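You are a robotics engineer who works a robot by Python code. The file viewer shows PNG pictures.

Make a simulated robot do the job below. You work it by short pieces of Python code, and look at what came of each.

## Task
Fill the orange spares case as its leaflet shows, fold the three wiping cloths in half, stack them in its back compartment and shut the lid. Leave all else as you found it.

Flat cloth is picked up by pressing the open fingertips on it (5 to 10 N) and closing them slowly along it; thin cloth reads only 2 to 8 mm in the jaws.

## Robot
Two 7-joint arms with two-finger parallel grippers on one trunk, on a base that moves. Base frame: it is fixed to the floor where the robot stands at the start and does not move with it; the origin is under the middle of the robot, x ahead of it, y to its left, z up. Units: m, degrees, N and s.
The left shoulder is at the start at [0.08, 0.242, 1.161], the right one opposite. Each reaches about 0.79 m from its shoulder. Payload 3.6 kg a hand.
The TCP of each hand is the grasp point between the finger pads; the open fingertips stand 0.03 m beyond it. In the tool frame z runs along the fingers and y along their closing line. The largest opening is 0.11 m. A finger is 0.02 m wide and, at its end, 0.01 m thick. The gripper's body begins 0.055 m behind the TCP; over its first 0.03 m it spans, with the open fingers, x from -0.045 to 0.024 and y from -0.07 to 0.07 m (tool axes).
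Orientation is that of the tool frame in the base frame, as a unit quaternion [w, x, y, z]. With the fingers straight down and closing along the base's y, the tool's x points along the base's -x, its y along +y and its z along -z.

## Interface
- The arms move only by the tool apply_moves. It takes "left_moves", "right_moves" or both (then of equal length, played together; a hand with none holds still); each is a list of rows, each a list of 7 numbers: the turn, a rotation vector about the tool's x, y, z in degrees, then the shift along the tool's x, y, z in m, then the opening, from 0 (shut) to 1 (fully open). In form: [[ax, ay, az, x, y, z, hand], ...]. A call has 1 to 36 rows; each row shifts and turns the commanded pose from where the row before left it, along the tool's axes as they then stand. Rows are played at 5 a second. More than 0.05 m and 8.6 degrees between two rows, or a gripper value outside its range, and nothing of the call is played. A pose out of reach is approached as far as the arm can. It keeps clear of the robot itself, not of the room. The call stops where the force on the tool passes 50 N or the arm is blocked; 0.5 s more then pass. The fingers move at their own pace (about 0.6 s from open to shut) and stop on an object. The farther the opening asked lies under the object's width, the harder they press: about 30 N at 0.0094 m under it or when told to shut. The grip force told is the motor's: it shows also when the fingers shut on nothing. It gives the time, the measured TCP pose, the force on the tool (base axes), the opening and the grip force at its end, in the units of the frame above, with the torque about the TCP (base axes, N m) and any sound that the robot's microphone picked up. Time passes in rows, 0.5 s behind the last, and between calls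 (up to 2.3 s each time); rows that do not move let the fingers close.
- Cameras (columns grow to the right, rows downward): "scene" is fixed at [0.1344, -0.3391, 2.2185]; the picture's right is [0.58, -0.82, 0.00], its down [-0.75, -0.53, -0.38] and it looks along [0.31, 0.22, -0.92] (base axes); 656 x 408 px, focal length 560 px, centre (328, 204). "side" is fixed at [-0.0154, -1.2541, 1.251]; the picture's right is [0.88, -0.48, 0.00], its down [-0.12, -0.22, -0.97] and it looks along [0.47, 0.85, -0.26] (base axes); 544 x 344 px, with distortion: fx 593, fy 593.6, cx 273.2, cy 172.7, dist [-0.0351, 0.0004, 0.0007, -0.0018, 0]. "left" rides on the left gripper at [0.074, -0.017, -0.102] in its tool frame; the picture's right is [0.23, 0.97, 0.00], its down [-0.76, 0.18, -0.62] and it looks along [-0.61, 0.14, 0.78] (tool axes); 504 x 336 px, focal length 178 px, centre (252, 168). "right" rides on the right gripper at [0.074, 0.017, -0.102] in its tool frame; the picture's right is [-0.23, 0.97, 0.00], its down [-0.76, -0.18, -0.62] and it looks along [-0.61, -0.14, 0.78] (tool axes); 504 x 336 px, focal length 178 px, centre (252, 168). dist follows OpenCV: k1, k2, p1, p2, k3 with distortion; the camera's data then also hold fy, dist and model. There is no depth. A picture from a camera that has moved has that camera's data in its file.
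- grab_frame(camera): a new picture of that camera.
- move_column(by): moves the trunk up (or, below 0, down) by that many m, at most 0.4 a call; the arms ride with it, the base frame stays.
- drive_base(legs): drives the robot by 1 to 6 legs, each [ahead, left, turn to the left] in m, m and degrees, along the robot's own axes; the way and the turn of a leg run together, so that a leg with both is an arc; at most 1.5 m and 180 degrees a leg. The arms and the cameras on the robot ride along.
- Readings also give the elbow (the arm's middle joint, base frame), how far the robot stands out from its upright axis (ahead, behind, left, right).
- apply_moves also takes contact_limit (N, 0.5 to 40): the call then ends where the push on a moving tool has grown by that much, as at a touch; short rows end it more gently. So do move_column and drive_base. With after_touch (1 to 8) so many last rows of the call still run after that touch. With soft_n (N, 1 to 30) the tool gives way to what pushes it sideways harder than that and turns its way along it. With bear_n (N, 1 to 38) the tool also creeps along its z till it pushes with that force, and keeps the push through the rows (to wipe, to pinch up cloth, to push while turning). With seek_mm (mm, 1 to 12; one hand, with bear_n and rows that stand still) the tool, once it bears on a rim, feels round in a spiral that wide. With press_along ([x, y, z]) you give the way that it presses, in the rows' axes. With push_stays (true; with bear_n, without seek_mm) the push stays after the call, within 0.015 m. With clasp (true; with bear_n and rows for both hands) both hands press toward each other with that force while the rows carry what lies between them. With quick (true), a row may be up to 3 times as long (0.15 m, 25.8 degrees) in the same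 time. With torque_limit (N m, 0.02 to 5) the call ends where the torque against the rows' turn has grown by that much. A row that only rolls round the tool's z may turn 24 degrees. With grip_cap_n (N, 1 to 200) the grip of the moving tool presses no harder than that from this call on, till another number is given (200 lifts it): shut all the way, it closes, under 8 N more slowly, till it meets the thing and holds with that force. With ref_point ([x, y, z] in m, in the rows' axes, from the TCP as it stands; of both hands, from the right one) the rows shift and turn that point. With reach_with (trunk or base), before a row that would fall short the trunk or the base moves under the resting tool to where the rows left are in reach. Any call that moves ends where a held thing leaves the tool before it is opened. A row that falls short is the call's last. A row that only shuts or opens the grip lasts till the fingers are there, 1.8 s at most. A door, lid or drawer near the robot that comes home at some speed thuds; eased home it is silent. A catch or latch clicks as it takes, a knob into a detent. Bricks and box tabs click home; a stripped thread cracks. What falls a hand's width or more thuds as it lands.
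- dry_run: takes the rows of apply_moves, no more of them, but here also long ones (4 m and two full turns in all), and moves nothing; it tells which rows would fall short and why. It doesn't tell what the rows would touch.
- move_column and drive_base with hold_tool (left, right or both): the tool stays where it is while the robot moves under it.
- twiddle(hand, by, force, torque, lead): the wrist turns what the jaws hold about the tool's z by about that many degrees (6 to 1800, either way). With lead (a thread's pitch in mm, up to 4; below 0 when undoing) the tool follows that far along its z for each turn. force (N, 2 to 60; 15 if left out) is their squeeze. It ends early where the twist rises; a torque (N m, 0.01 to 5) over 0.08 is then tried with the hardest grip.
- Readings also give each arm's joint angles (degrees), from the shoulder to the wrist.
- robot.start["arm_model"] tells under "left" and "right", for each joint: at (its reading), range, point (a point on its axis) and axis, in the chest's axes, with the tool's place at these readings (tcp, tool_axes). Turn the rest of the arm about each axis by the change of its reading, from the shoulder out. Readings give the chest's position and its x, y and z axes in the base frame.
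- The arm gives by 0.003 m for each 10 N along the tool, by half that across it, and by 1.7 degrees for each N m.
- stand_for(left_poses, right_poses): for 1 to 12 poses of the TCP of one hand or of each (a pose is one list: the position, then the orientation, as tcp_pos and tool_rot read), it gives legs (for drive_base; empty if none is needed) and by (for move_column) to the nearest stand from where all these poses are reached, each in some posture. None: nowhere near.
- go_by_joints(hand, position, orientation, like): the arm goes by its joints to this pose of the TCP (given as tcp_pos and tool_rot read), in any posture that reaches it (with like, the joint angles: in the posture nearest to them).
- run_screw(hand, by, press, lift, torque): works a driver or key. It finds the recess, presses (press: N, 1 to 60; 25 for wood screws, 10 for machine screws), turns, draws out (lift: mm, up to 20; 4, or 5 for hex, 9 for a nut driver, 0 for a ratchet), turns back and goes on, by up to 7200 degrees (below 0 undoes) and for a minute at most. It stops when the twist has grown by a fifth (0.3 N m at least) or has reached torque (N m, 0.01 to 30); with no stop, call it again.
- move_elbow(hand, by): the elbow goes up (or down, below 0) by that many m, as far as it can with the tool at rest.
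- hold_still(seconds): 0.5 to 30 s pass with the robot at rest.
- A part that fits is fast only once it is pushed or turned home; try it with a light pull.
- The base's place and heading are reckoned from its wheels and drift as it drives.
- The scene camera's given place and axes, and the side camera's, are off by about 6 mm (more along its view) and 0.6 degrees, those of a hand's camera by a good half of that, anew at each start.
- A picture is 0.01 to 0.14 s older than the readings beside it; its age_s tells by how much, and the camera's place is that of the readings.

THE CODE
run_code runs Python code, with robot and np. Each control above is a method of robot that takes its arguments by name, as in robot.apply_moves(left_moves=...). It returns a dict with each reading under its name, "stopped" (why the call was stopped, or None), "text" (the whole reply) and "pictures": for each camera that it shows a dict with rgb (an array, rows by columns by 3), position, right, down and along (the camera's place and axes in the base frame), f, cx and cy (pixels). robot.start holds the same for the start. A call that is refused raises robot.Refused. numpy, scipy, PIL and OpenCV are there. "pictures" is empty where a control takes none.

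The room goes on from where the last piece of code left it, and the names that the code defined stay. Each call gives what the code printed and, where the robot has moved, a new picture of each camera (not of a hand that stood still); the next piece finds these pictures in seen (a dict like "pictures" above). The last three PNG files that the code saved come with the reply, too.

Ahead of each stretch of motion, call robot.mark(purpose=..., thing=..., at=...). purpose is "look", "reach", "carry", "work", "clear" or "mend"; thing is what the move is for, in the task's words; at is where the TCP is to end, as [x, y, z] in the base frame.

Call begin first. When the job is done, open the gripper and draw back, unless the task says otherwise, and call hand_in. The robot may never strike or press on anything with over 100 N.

Request:
begin()

```text
The code runs in /workdir/runs/start0.
clock: 0.0
left_tcp_pos: [0.3512, 0.4169, 0.9425]
left_tool_rot: [0.003, -0.001, 1.0, 0.001]
left_force: [0.0, 0.0, 0.0]
left_wrist_torque: [0.0, 0.0, 0.0]
left_grip_width: 0.11
left_grasp_force: 0.1
left_joint angles: [12.7, 100.7, -15.5, 126.6, 116.6, -87.4, 60.4]
left_elbow: [0.1062, 0.55, 1.2129]
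right_tcp_pos: [0.2835, 0.0185, 1.0437]
right_tool_rot: [-0.003, -0.004, 1.0, -0.002]
right_force: [0.0, 0.0, 0.0]
right_wrist_torque: [0.0, 0.0, 0.0]
right_grip_width: 0.11
right_grasp_force: 0.0
right_joint angles: [106.9, 6.5, -80.7, 122.9, -116.9, 116.1, -101.7]
right_elbow: [0.3899, -0.249, 1.2049]
trunk travel left (down, up): [-0.278, 0.485]
robot x, y, heading: [0.0002, 0.0033, 0.3]
stands out: [0.46, 0.27, 0.62, 0.31]
chest position: [0.0611, 0.0002, 1.1647]
chest axes: [[0.9857, 0.0, -0.1685], [0.0, 1.0, -0.0002], [0.1685, 0.0002, 0.9857]]
at 0 s; pictures: scene, right, left, side
```

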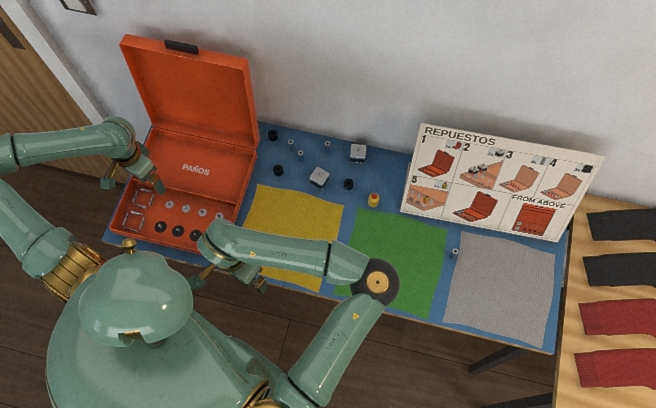

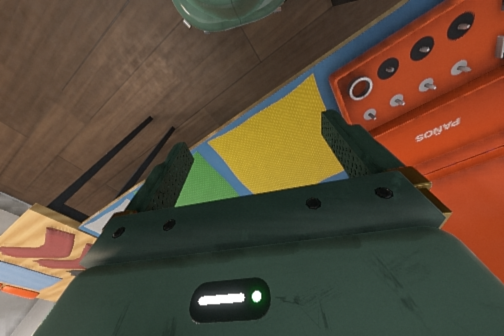

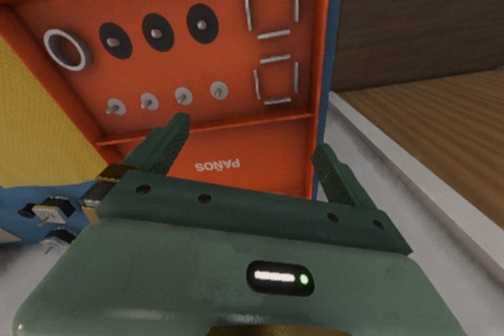

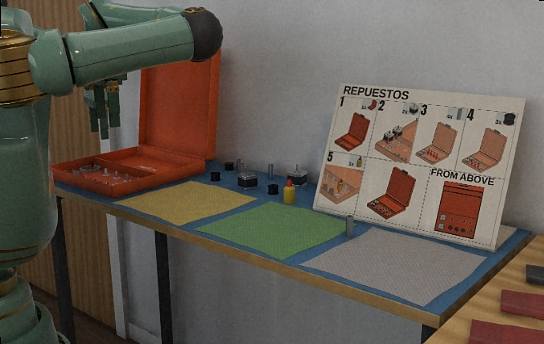

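```python
from PIL import Image
import os, json
print(os.getcwd(), os.listdir('.'))
st=robot.start
print(st.keys())
for k,v in st['pictures'].items():
    print(k,{a:(b if a!='rgb' else b.shape) for a,b in v.items()})
print(json.dumps(st['arm_model'],default=str))
def crop(rgb,box,s,name):
    im=Image.fromarray(rgb).crop(box)
    im=im.resize((int(im.width*s),int(im.height*s)),Image.LANCZOS); im.save(name)
crop(st['pictures']['scene']['rgb'],(395,115,615,250),6,'a.png')
crop(st['pictures']['side']['rgb'],(305,75,535,260),6,'b.png')
crop(st['pictures']['scene']['rgb'],(95,100,405,270),4.5,'c.png')
```

```text
/workdir/runs/start0 ['now.json', '.link', '.new', '.mark', '.shown', 'printed.txt', 'pics']
dict_keys(['stopped', 'text', 'clock', 'left_tcp_pos', 'left_tool_rot', 'left_force', 'left_wrist_torque', 'left_grip_width', 'left_grasp_force', 'left_joint angles', 'left_elbow', 'right_tcp_pos', 'right_tool_rot', 'right_force', 'right_wrist_torque', 'right_grip_width', 'right_grasp_force', 'right_joint angles', 'right_elbow', 'trunk travel left (down, up)', 'robot x, y, heading', 'stands out', 'chest position', 'chest axes', 'pictures', 'arm_model'])
scene {'position': array([ 0.1344, -0.3391,  2.2185]), 'right': array([ 0.5759, -0.8175,  0.    ]), 'down': array([-0.7548, -0.5317, -0.3842]), 'along': array([ 0.3141,  0.2213, -0.9232]), 'f': 560.5, 'cx': 328.0, 'cy': 204.0, 'age_s': 0.036, 'rgb': (408, 656, 3)}
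right {'position': array([0.2095, 0.0365, 1.1458]), 'right': array([ 0.2209,  0.9752, -0.0054]), 'down': array([ 0.7657, -0.1701,  0.6202]), 'along': array([ 0.604 , -0.1412, -0.7844]), 'f': 177.7, 'cx': 252.0, 'cy': 168.0, 'age_s': 0.041, 'rgb': (336, 504, 3)}
left {'position': array([0.277 , 0.4   , 1.0428]), 'right': array([-2.289e-01,  9.734e-01, -8.000e-04]), 'down': array([0.7575, 0.1786, 0.6278]), 'along': array([ 0.6114,  0.1432, -0.7783]), 'f': 177.7, 'cx': 252.0, 'cy': 168.0, 'age_s': 0.024, 'rgb': (336, 504, 3)}
side {'position': array([-0.0154, -1.2541,  1.251 ]), 'right': array([ 0.875 , -0.4841,  0.    ]), 'down': array([-0.1244, -0.2249, -0.9664]), 'along': array([ 0.4678,  0.8456, -0.257 ]), 'f': 593.0, 'cx': 273.2, 'cy': 172.7, 'fy': 593.6, 'dist': array([-0.0351,  0.0004,  0.0007, -0.0018,  0.    ]), 'model': 'radial', 'age_s': 0.046, 'rgb': (344, 544, 3)}
{"left": {"at": [12.74, 100.71, -15.54, 126.57, 116.63, -87.43, 60.38], "range": [[-66.0, 170.0], [-23.0, 147.0], [-147.0, 147.0], [2.0, 144.0], [-164.0, 164.0], [-164.0, 164.0], [-172.0, 172.0]], "point": [[0.0194, 0.1734, 0.0002], [0.0194, 0.2415, 0.0002], [0.0156, 0.3334, 0.0172], [0.0357, 0.5495, 0.0556], [0.1282, 0.5231, 0.0458], [0.2899, 0.4162, 0.0178], [0.2995, 0.4164, -0.0364]], "axis": [[0.0, -1.0, -0.0002], [0.9753, 0.0, 0.2209], [0.0411, -0.9826, -0.1814], [-0.0522, 0.1792, -0.9824], [-0.8258, 0.5455, 0.1433], [-0.8275, -0.4305, 0.3605], [-0.1743, -0.0023, 0.9847]], "slides": [false, false, false, false, false, false, false], "tcp": [0.323, 0.4167, -0.1693], "tool_axes": [[-0.9847, -0.0018, -0.1743], [-0.0022, 1.0, 0.002], [0.1743, 0.0023, -0.9847]]}, "right": {"at": [106.86, 6.53, -80.66, 122.86, -116.86, 116.11, -101.72], "range": [[-66.0, 170.0], [-23.0, 147.0], [-147.0, 147.0], [2.0, 144.0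], [-164.0, 164.0], [-164.0, 164.0], [-172.0, 172.0]], "point": [[0.0194, -0.1739, 0.0002], [0.0194, -0.242, 0.0001], [0.1084, -0.2526, 0.0272], [0.3178, -0.2489, 0.0957], [0.2992, -0.1546, 0.1059], [0.208, 0.0188, 0.1061], [0.217, 0.0186, 0.0519]], "axis": [[0.0, -1.0, -0.0002], [0.2905, 0.0002, -0.9569], [0.9507, -0.1137, 0.2886], [-0.3043, -0.1615, 0.9388], [-0.4652, 0.8852, 0.0014], [-0.7558, 0.1688, -0.6327], [0.1635, -0.0027, -0.9865]], "slides": [false, false, false, false, false, false, false], "tcp": [0.2391, 0.0183, -0.0813], "tool_axes": [[-0.9865, -0.0067, -0.1634], [-0.0062, 1.0, -0.0037], [0.1635, -0.0027, -0.9865]]}}
at 0 s; pictures: a.png, b.png, c.png
```

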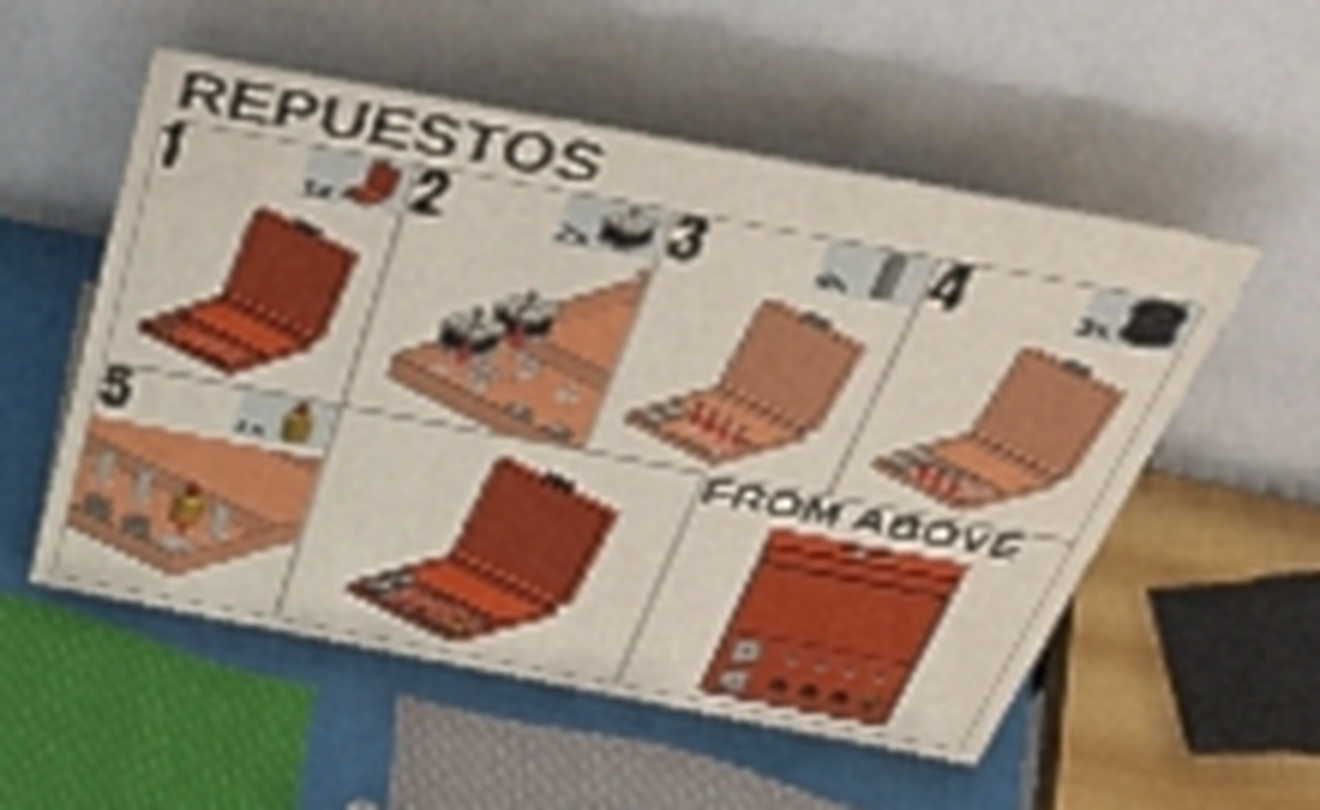

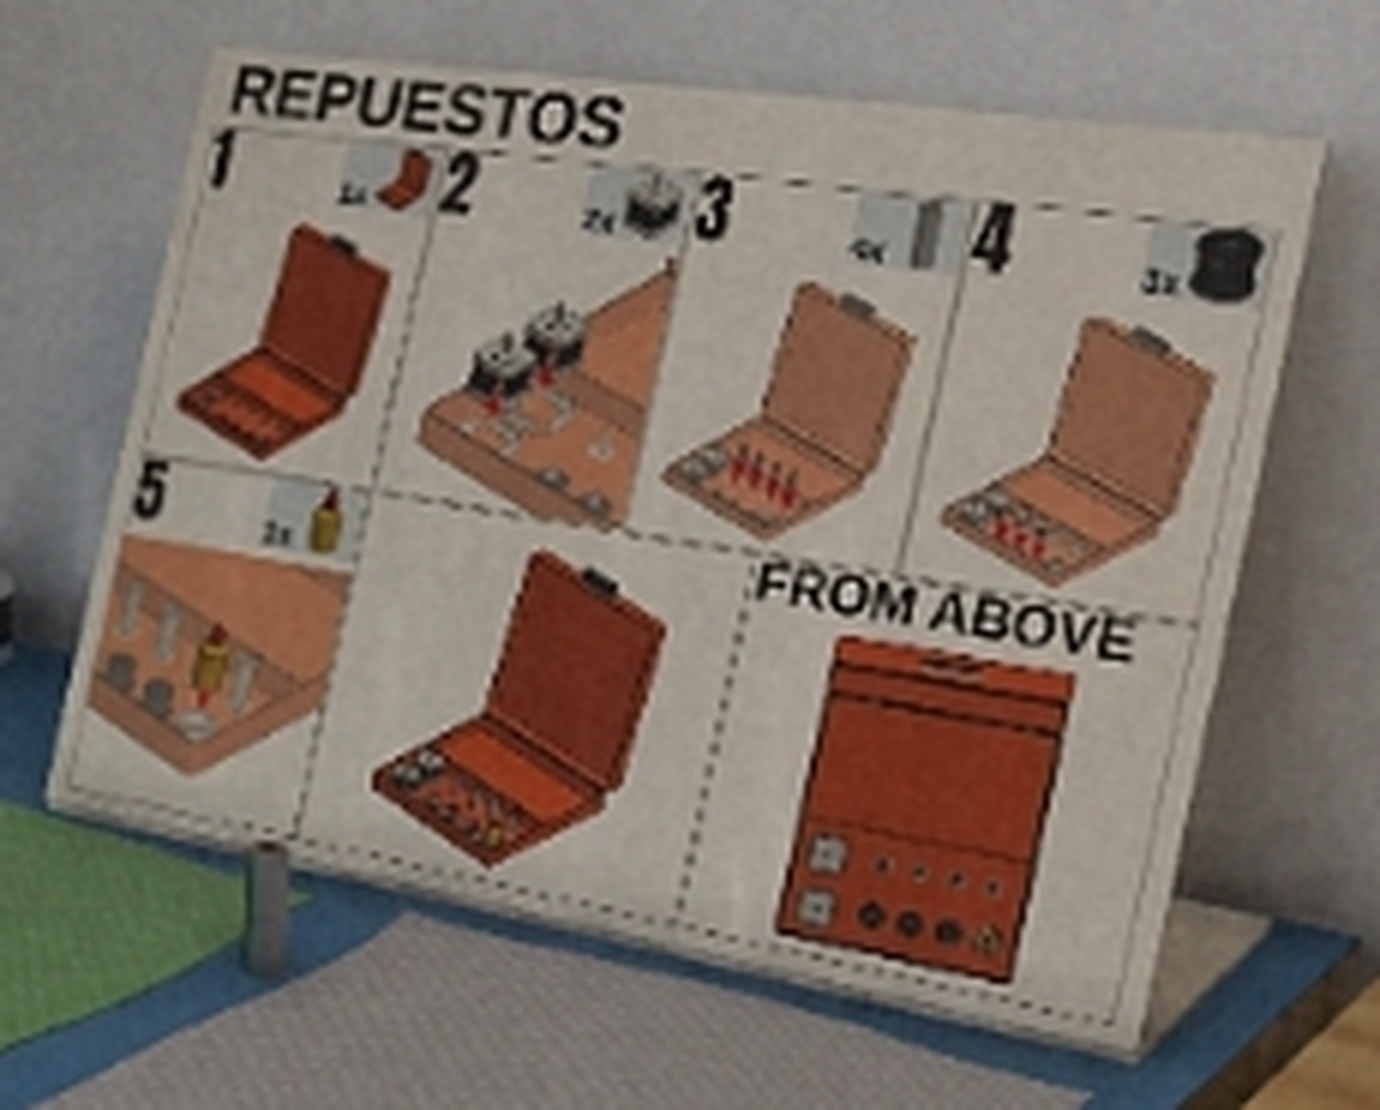

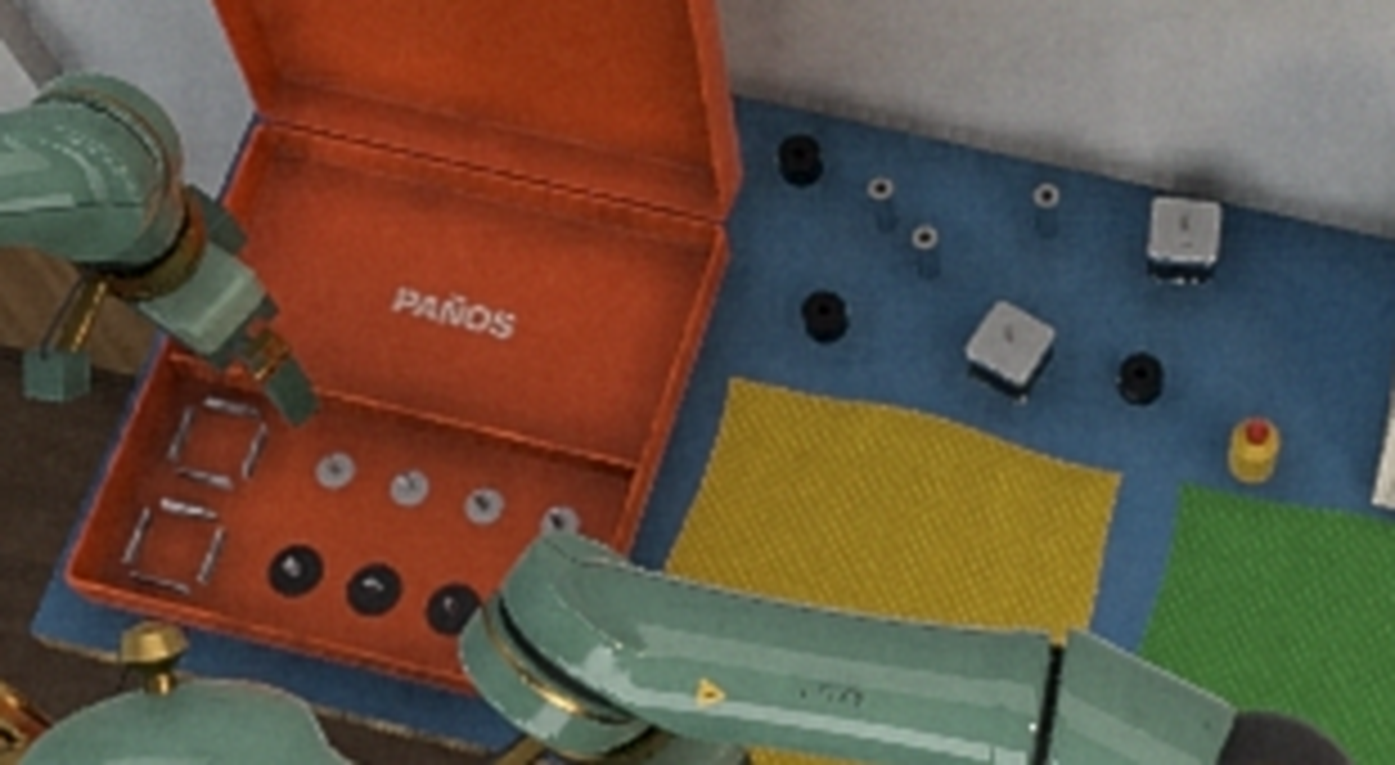

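```python
import cv2
from scipy.spatial.transform import Rotation as R
def grab(cam,n=1):
    ims=[]
    for i in range(n):
        r=robot.grab_frame(camera=cam)
        p=r['pictures'][cam]
        ims.append(p['rgb'].astype(float))
    p=dict(p); p['rgb']=np.clip(np.mean(ims,0),0,255).astype(np.uint8); p['f32']=np.mean(ims,0)
    return p
P0={c:grab(c,8) for c in ['scene','side','left','right']}
def crop(p,box,s,name,grid=None,gamma=1.0,pts=None):
    rgb=p['rgb'] if isinstance(p,dict) else p
    from PIL import ImageDraw
    a=(255*(rgb/255.)**gamma).astype(np.uint8)
    im=Image.fromarray(a).crop(box)
    im=im.resize((int(im.width*s),int(im.height*s)),Image.BICUBIC)
    d=ImageDraw.Draw(im)
    if grid:
        for u in range((box[0]//grid+1)*grid,box[2],grid):
            x=(u-box[0])*s; d.line([(x,0),(x,8)],fill=(255,255,0)); d.text((x+2,8),str(u),fill=(255,255,0))
        for v in range((box[1]//grid+1)*grid,box[3],grid):
            y=(v-box[1])*s; d.line([(0,y),(8,y)],fill=(255,255,0)); d.text((10,y-4),str(v),fill=(255,255,0))
    if pts is not None:
        for u,v in pts:
            x=(u-box[0])*s;y=(v-box[1])*s
            d.line([(x-4,y),(x+4,y)],fill=(0,255,255));d.line([(x,y-4),(x,y+4)],fill=(0,255,255))
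    im.save(name)
crop(P0['side'],(40,130,330,240),5,'a.png',grid=10,gamma=0.7)
crop(P0['left'],(0,0,360,270),4,'b.png',grid=20,gamma=0.8)
crop(P0['scene'],(255,115,395,215),10,'c.png',grid=10,gamma=0.7)
```

```text
at 0 s; pictures: a.png, b.png, c.png
```

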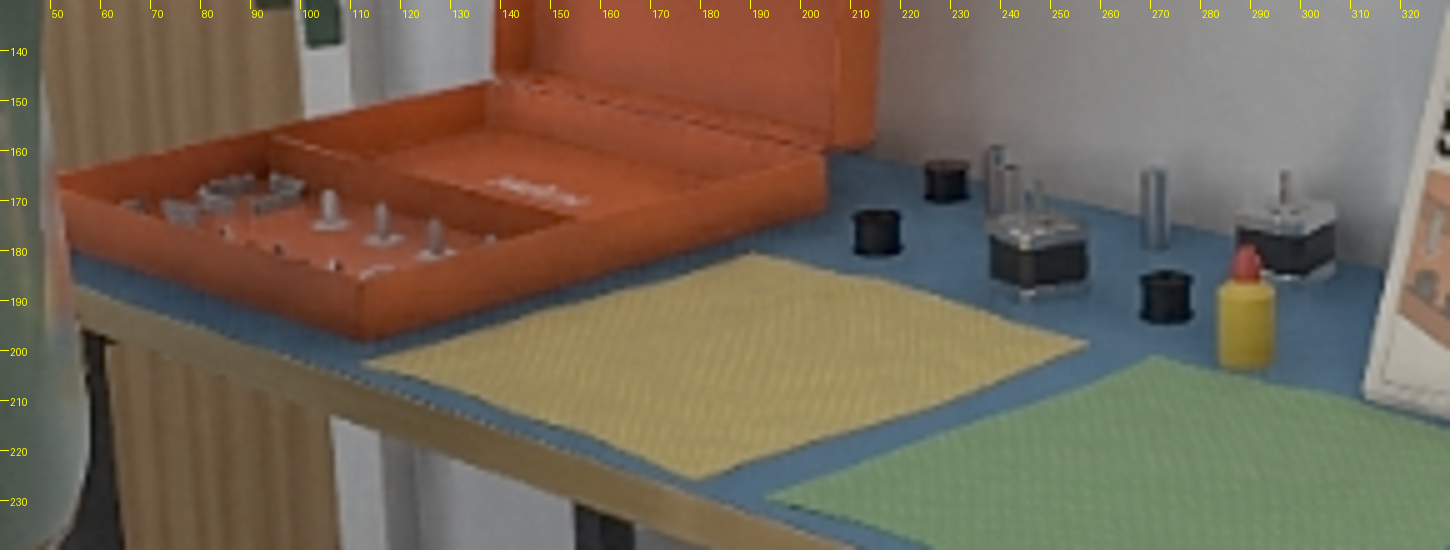

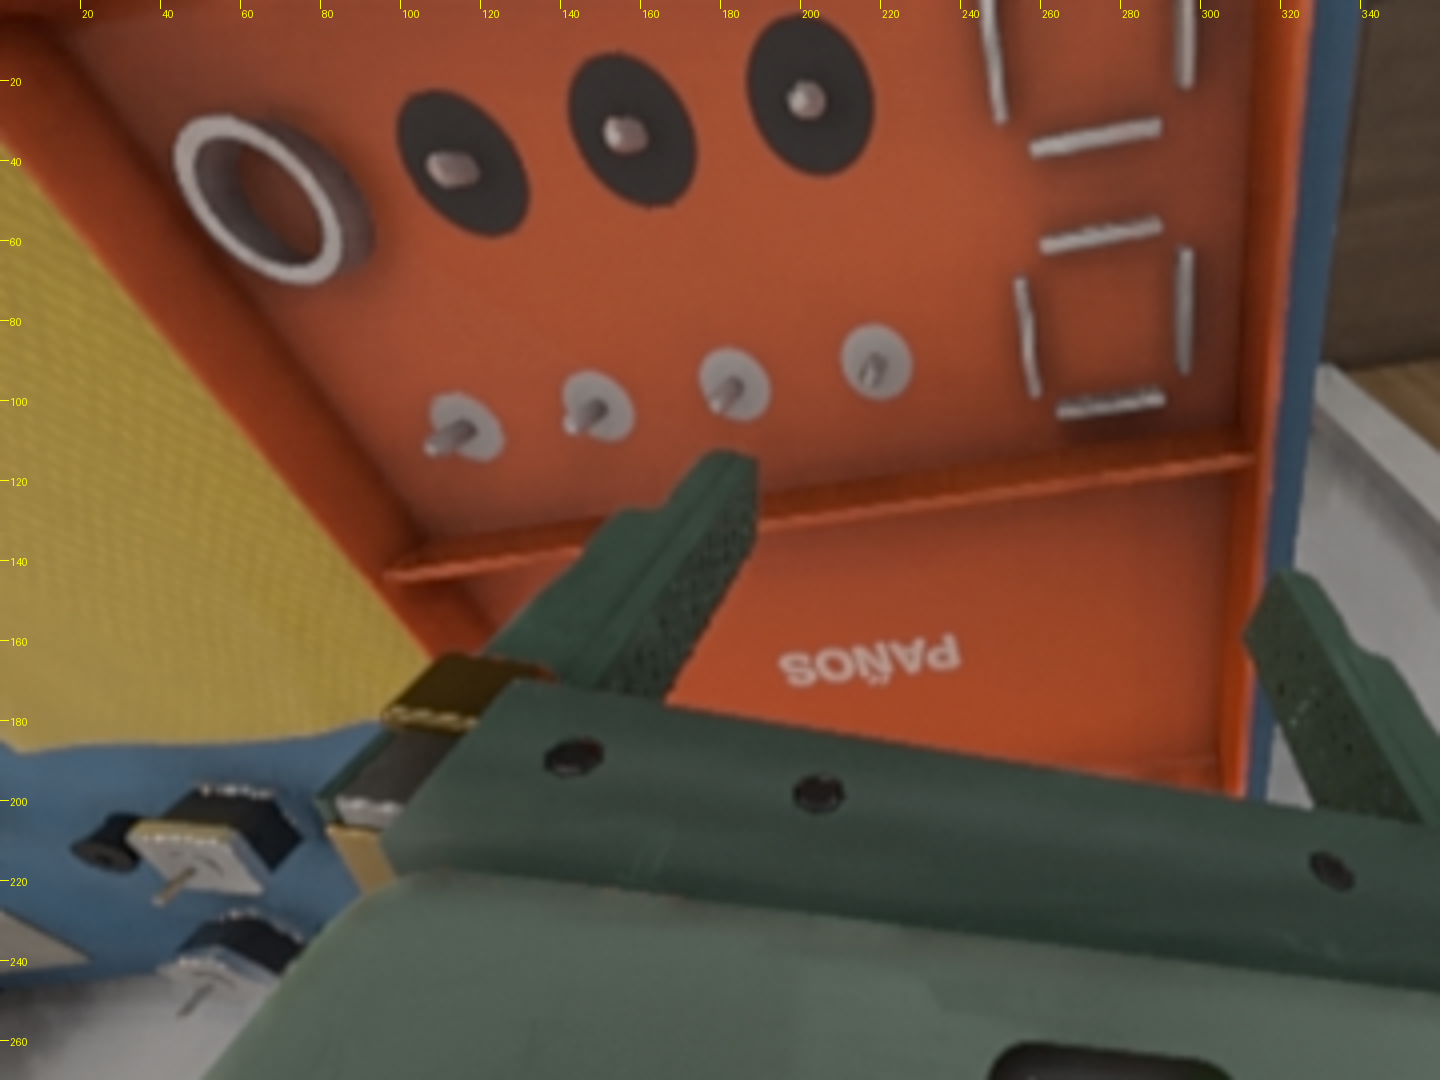

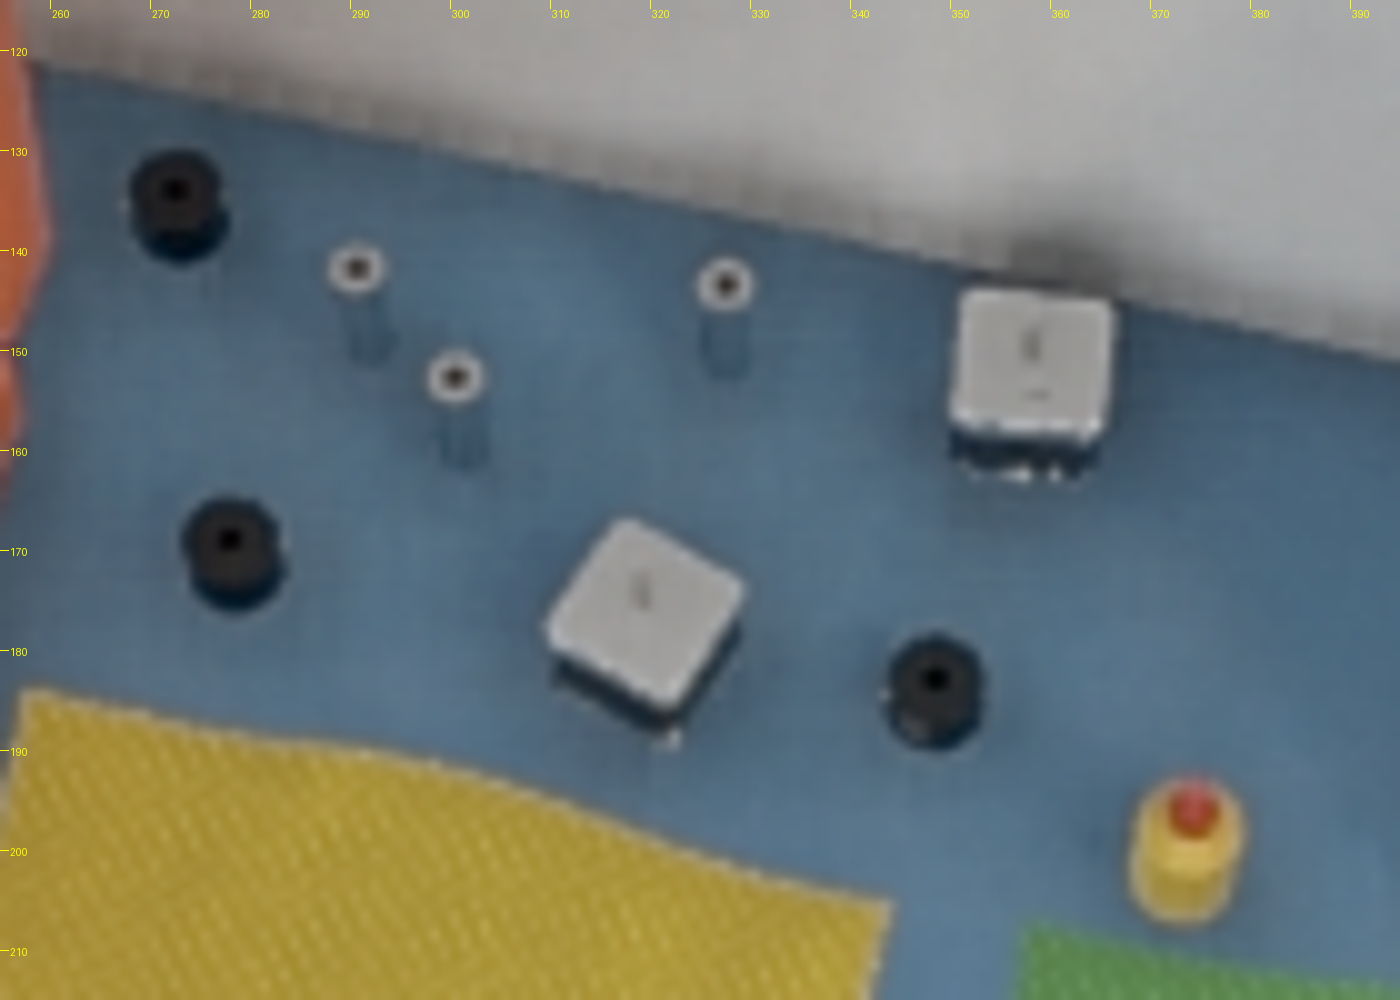

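```python
crop(P0['scene'],(100,25,280,260),6,'a.png',grid=10,gamma=0.8)
crop(P0['right'],(170,0,504,220),4.5,'b.png',grid=20,gamma=0.8)
crop(P0['scene'],(220,160,590,370),4,'c.png',grid=20,gamma=0.8)
```

```text
at 0 s; pictures: a.png, b.png, c.png
```

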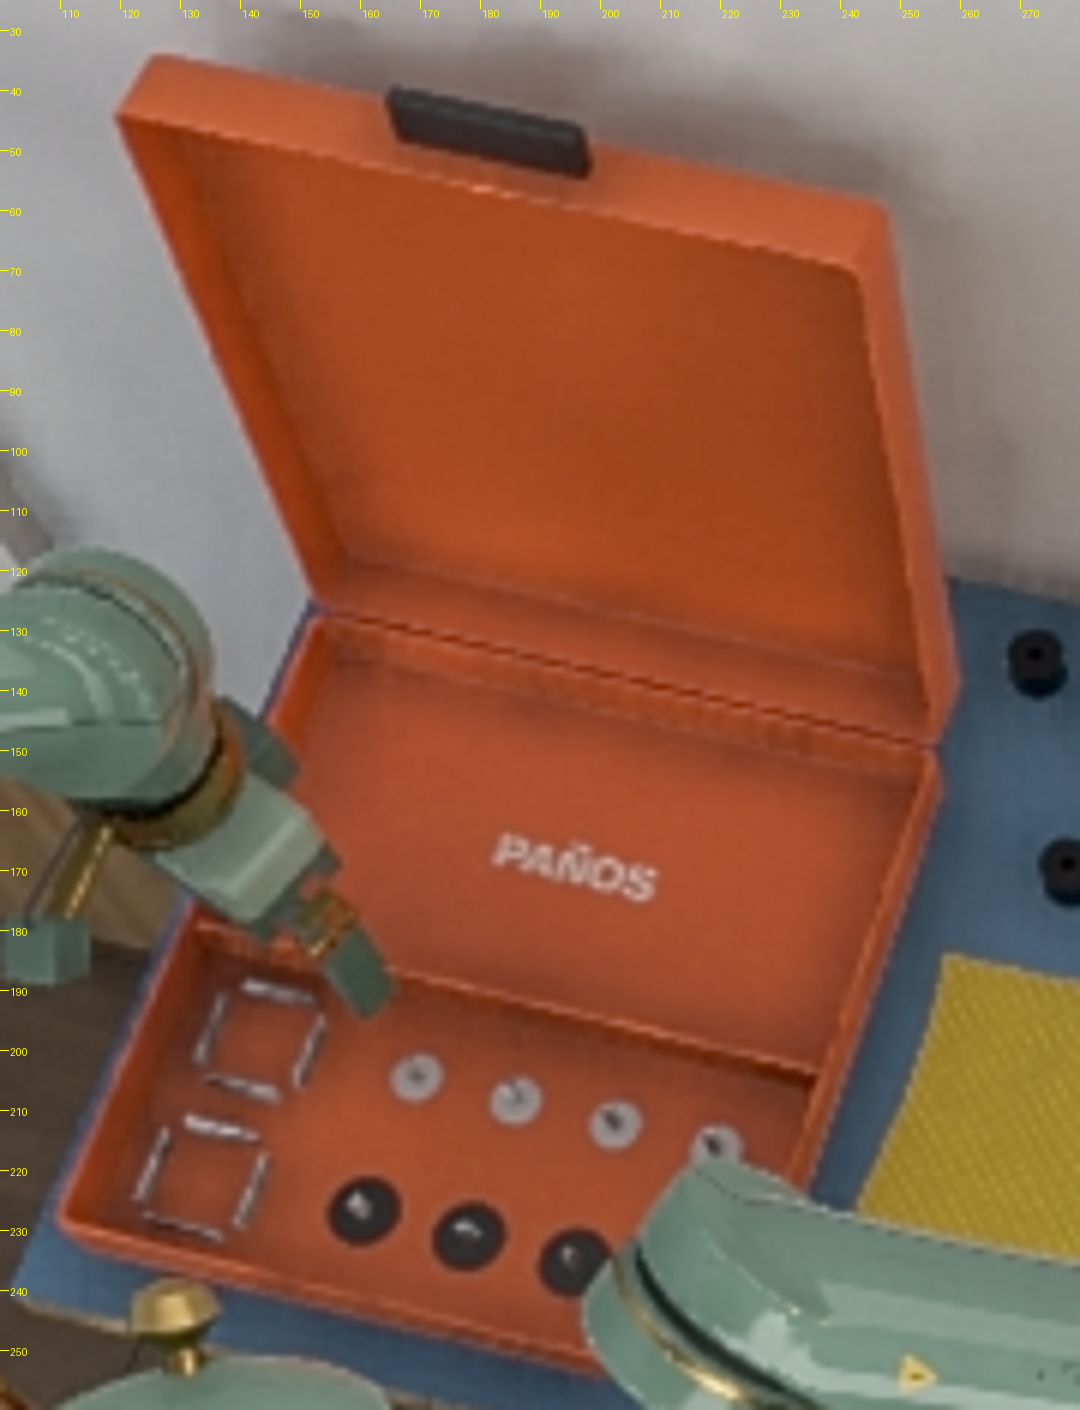

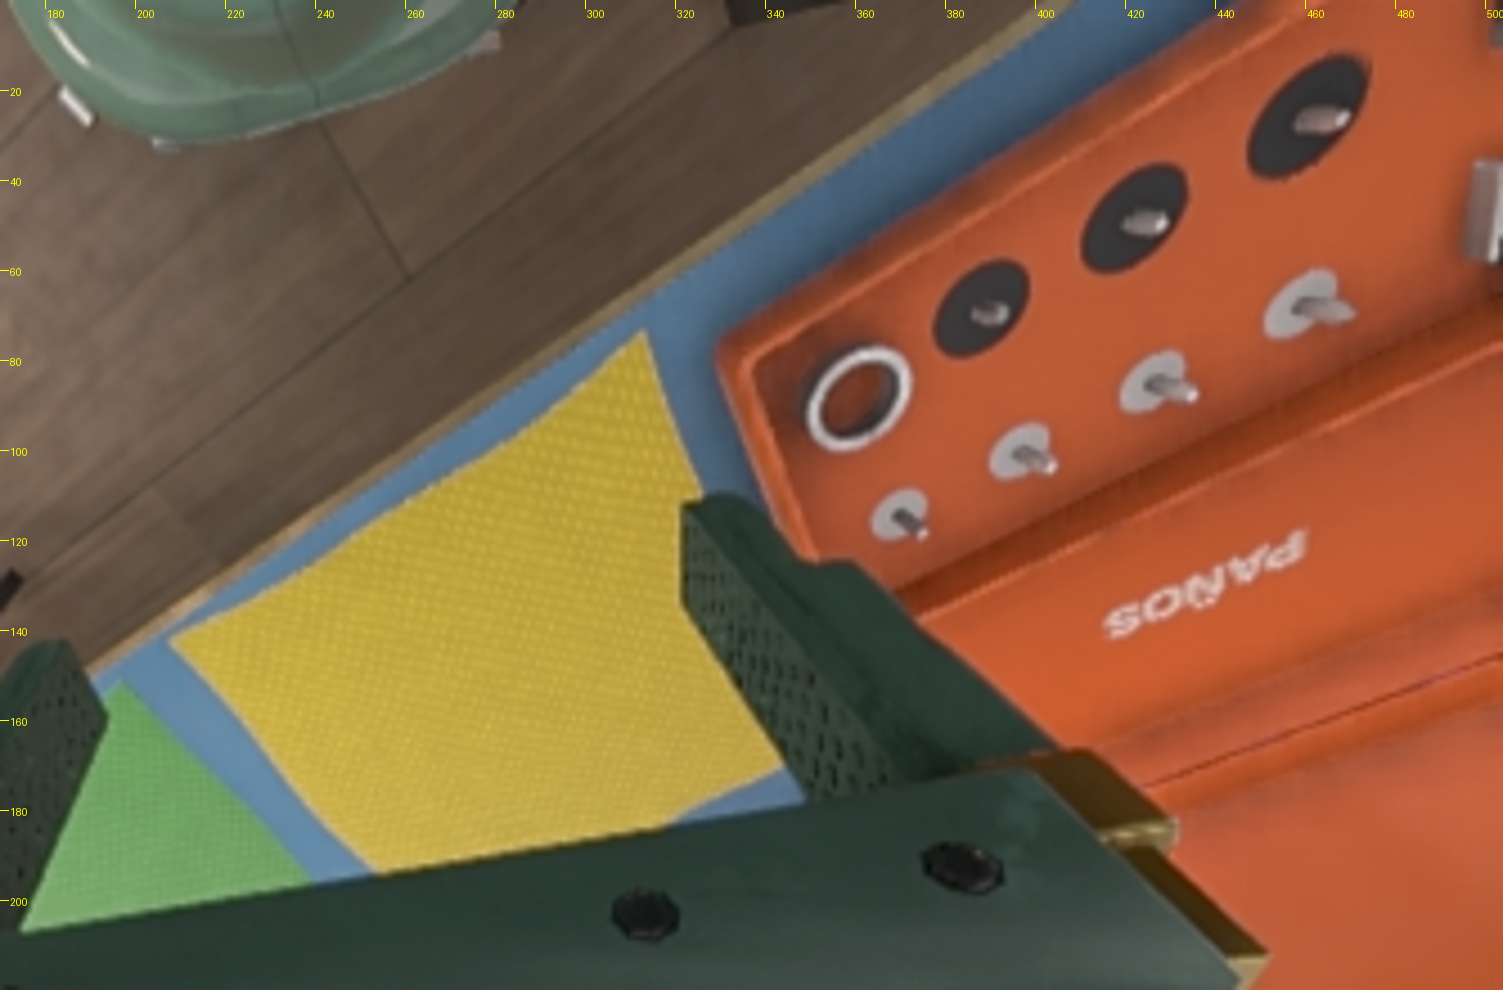

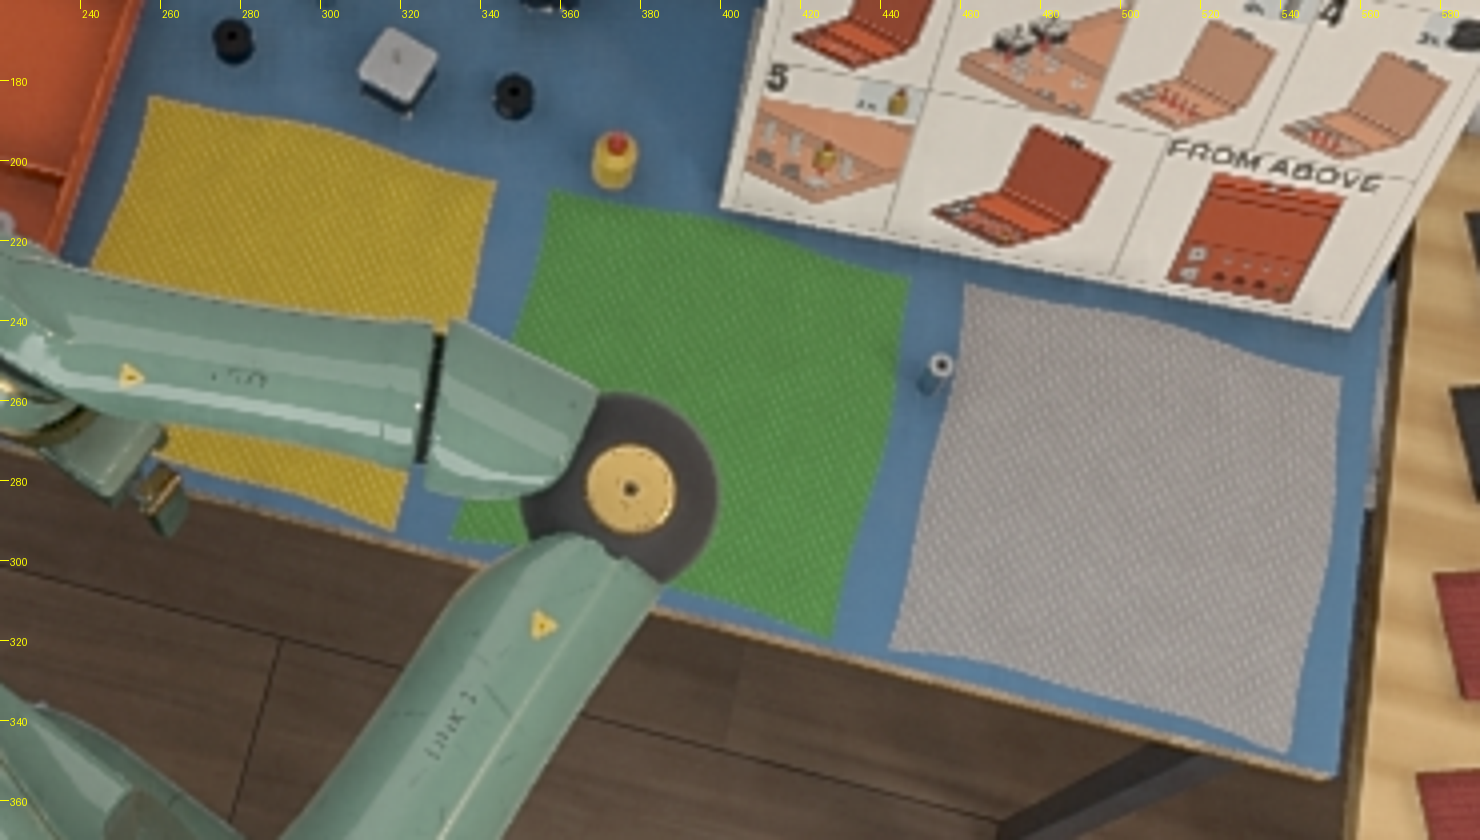

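```python
crop(P0['side'],(170,180,544,344),4,'a.png',grid=20,gamma=0.8)
crop(P0['side'],(40,20,240,210),6,'b.png',grid=10,gamma=0.7)
crop(P0['side'],(325,85,525,250),7,'c.png',gamma=0.8)
```

```text
at 0 s; pictures: a.png, b.png, c.png
```

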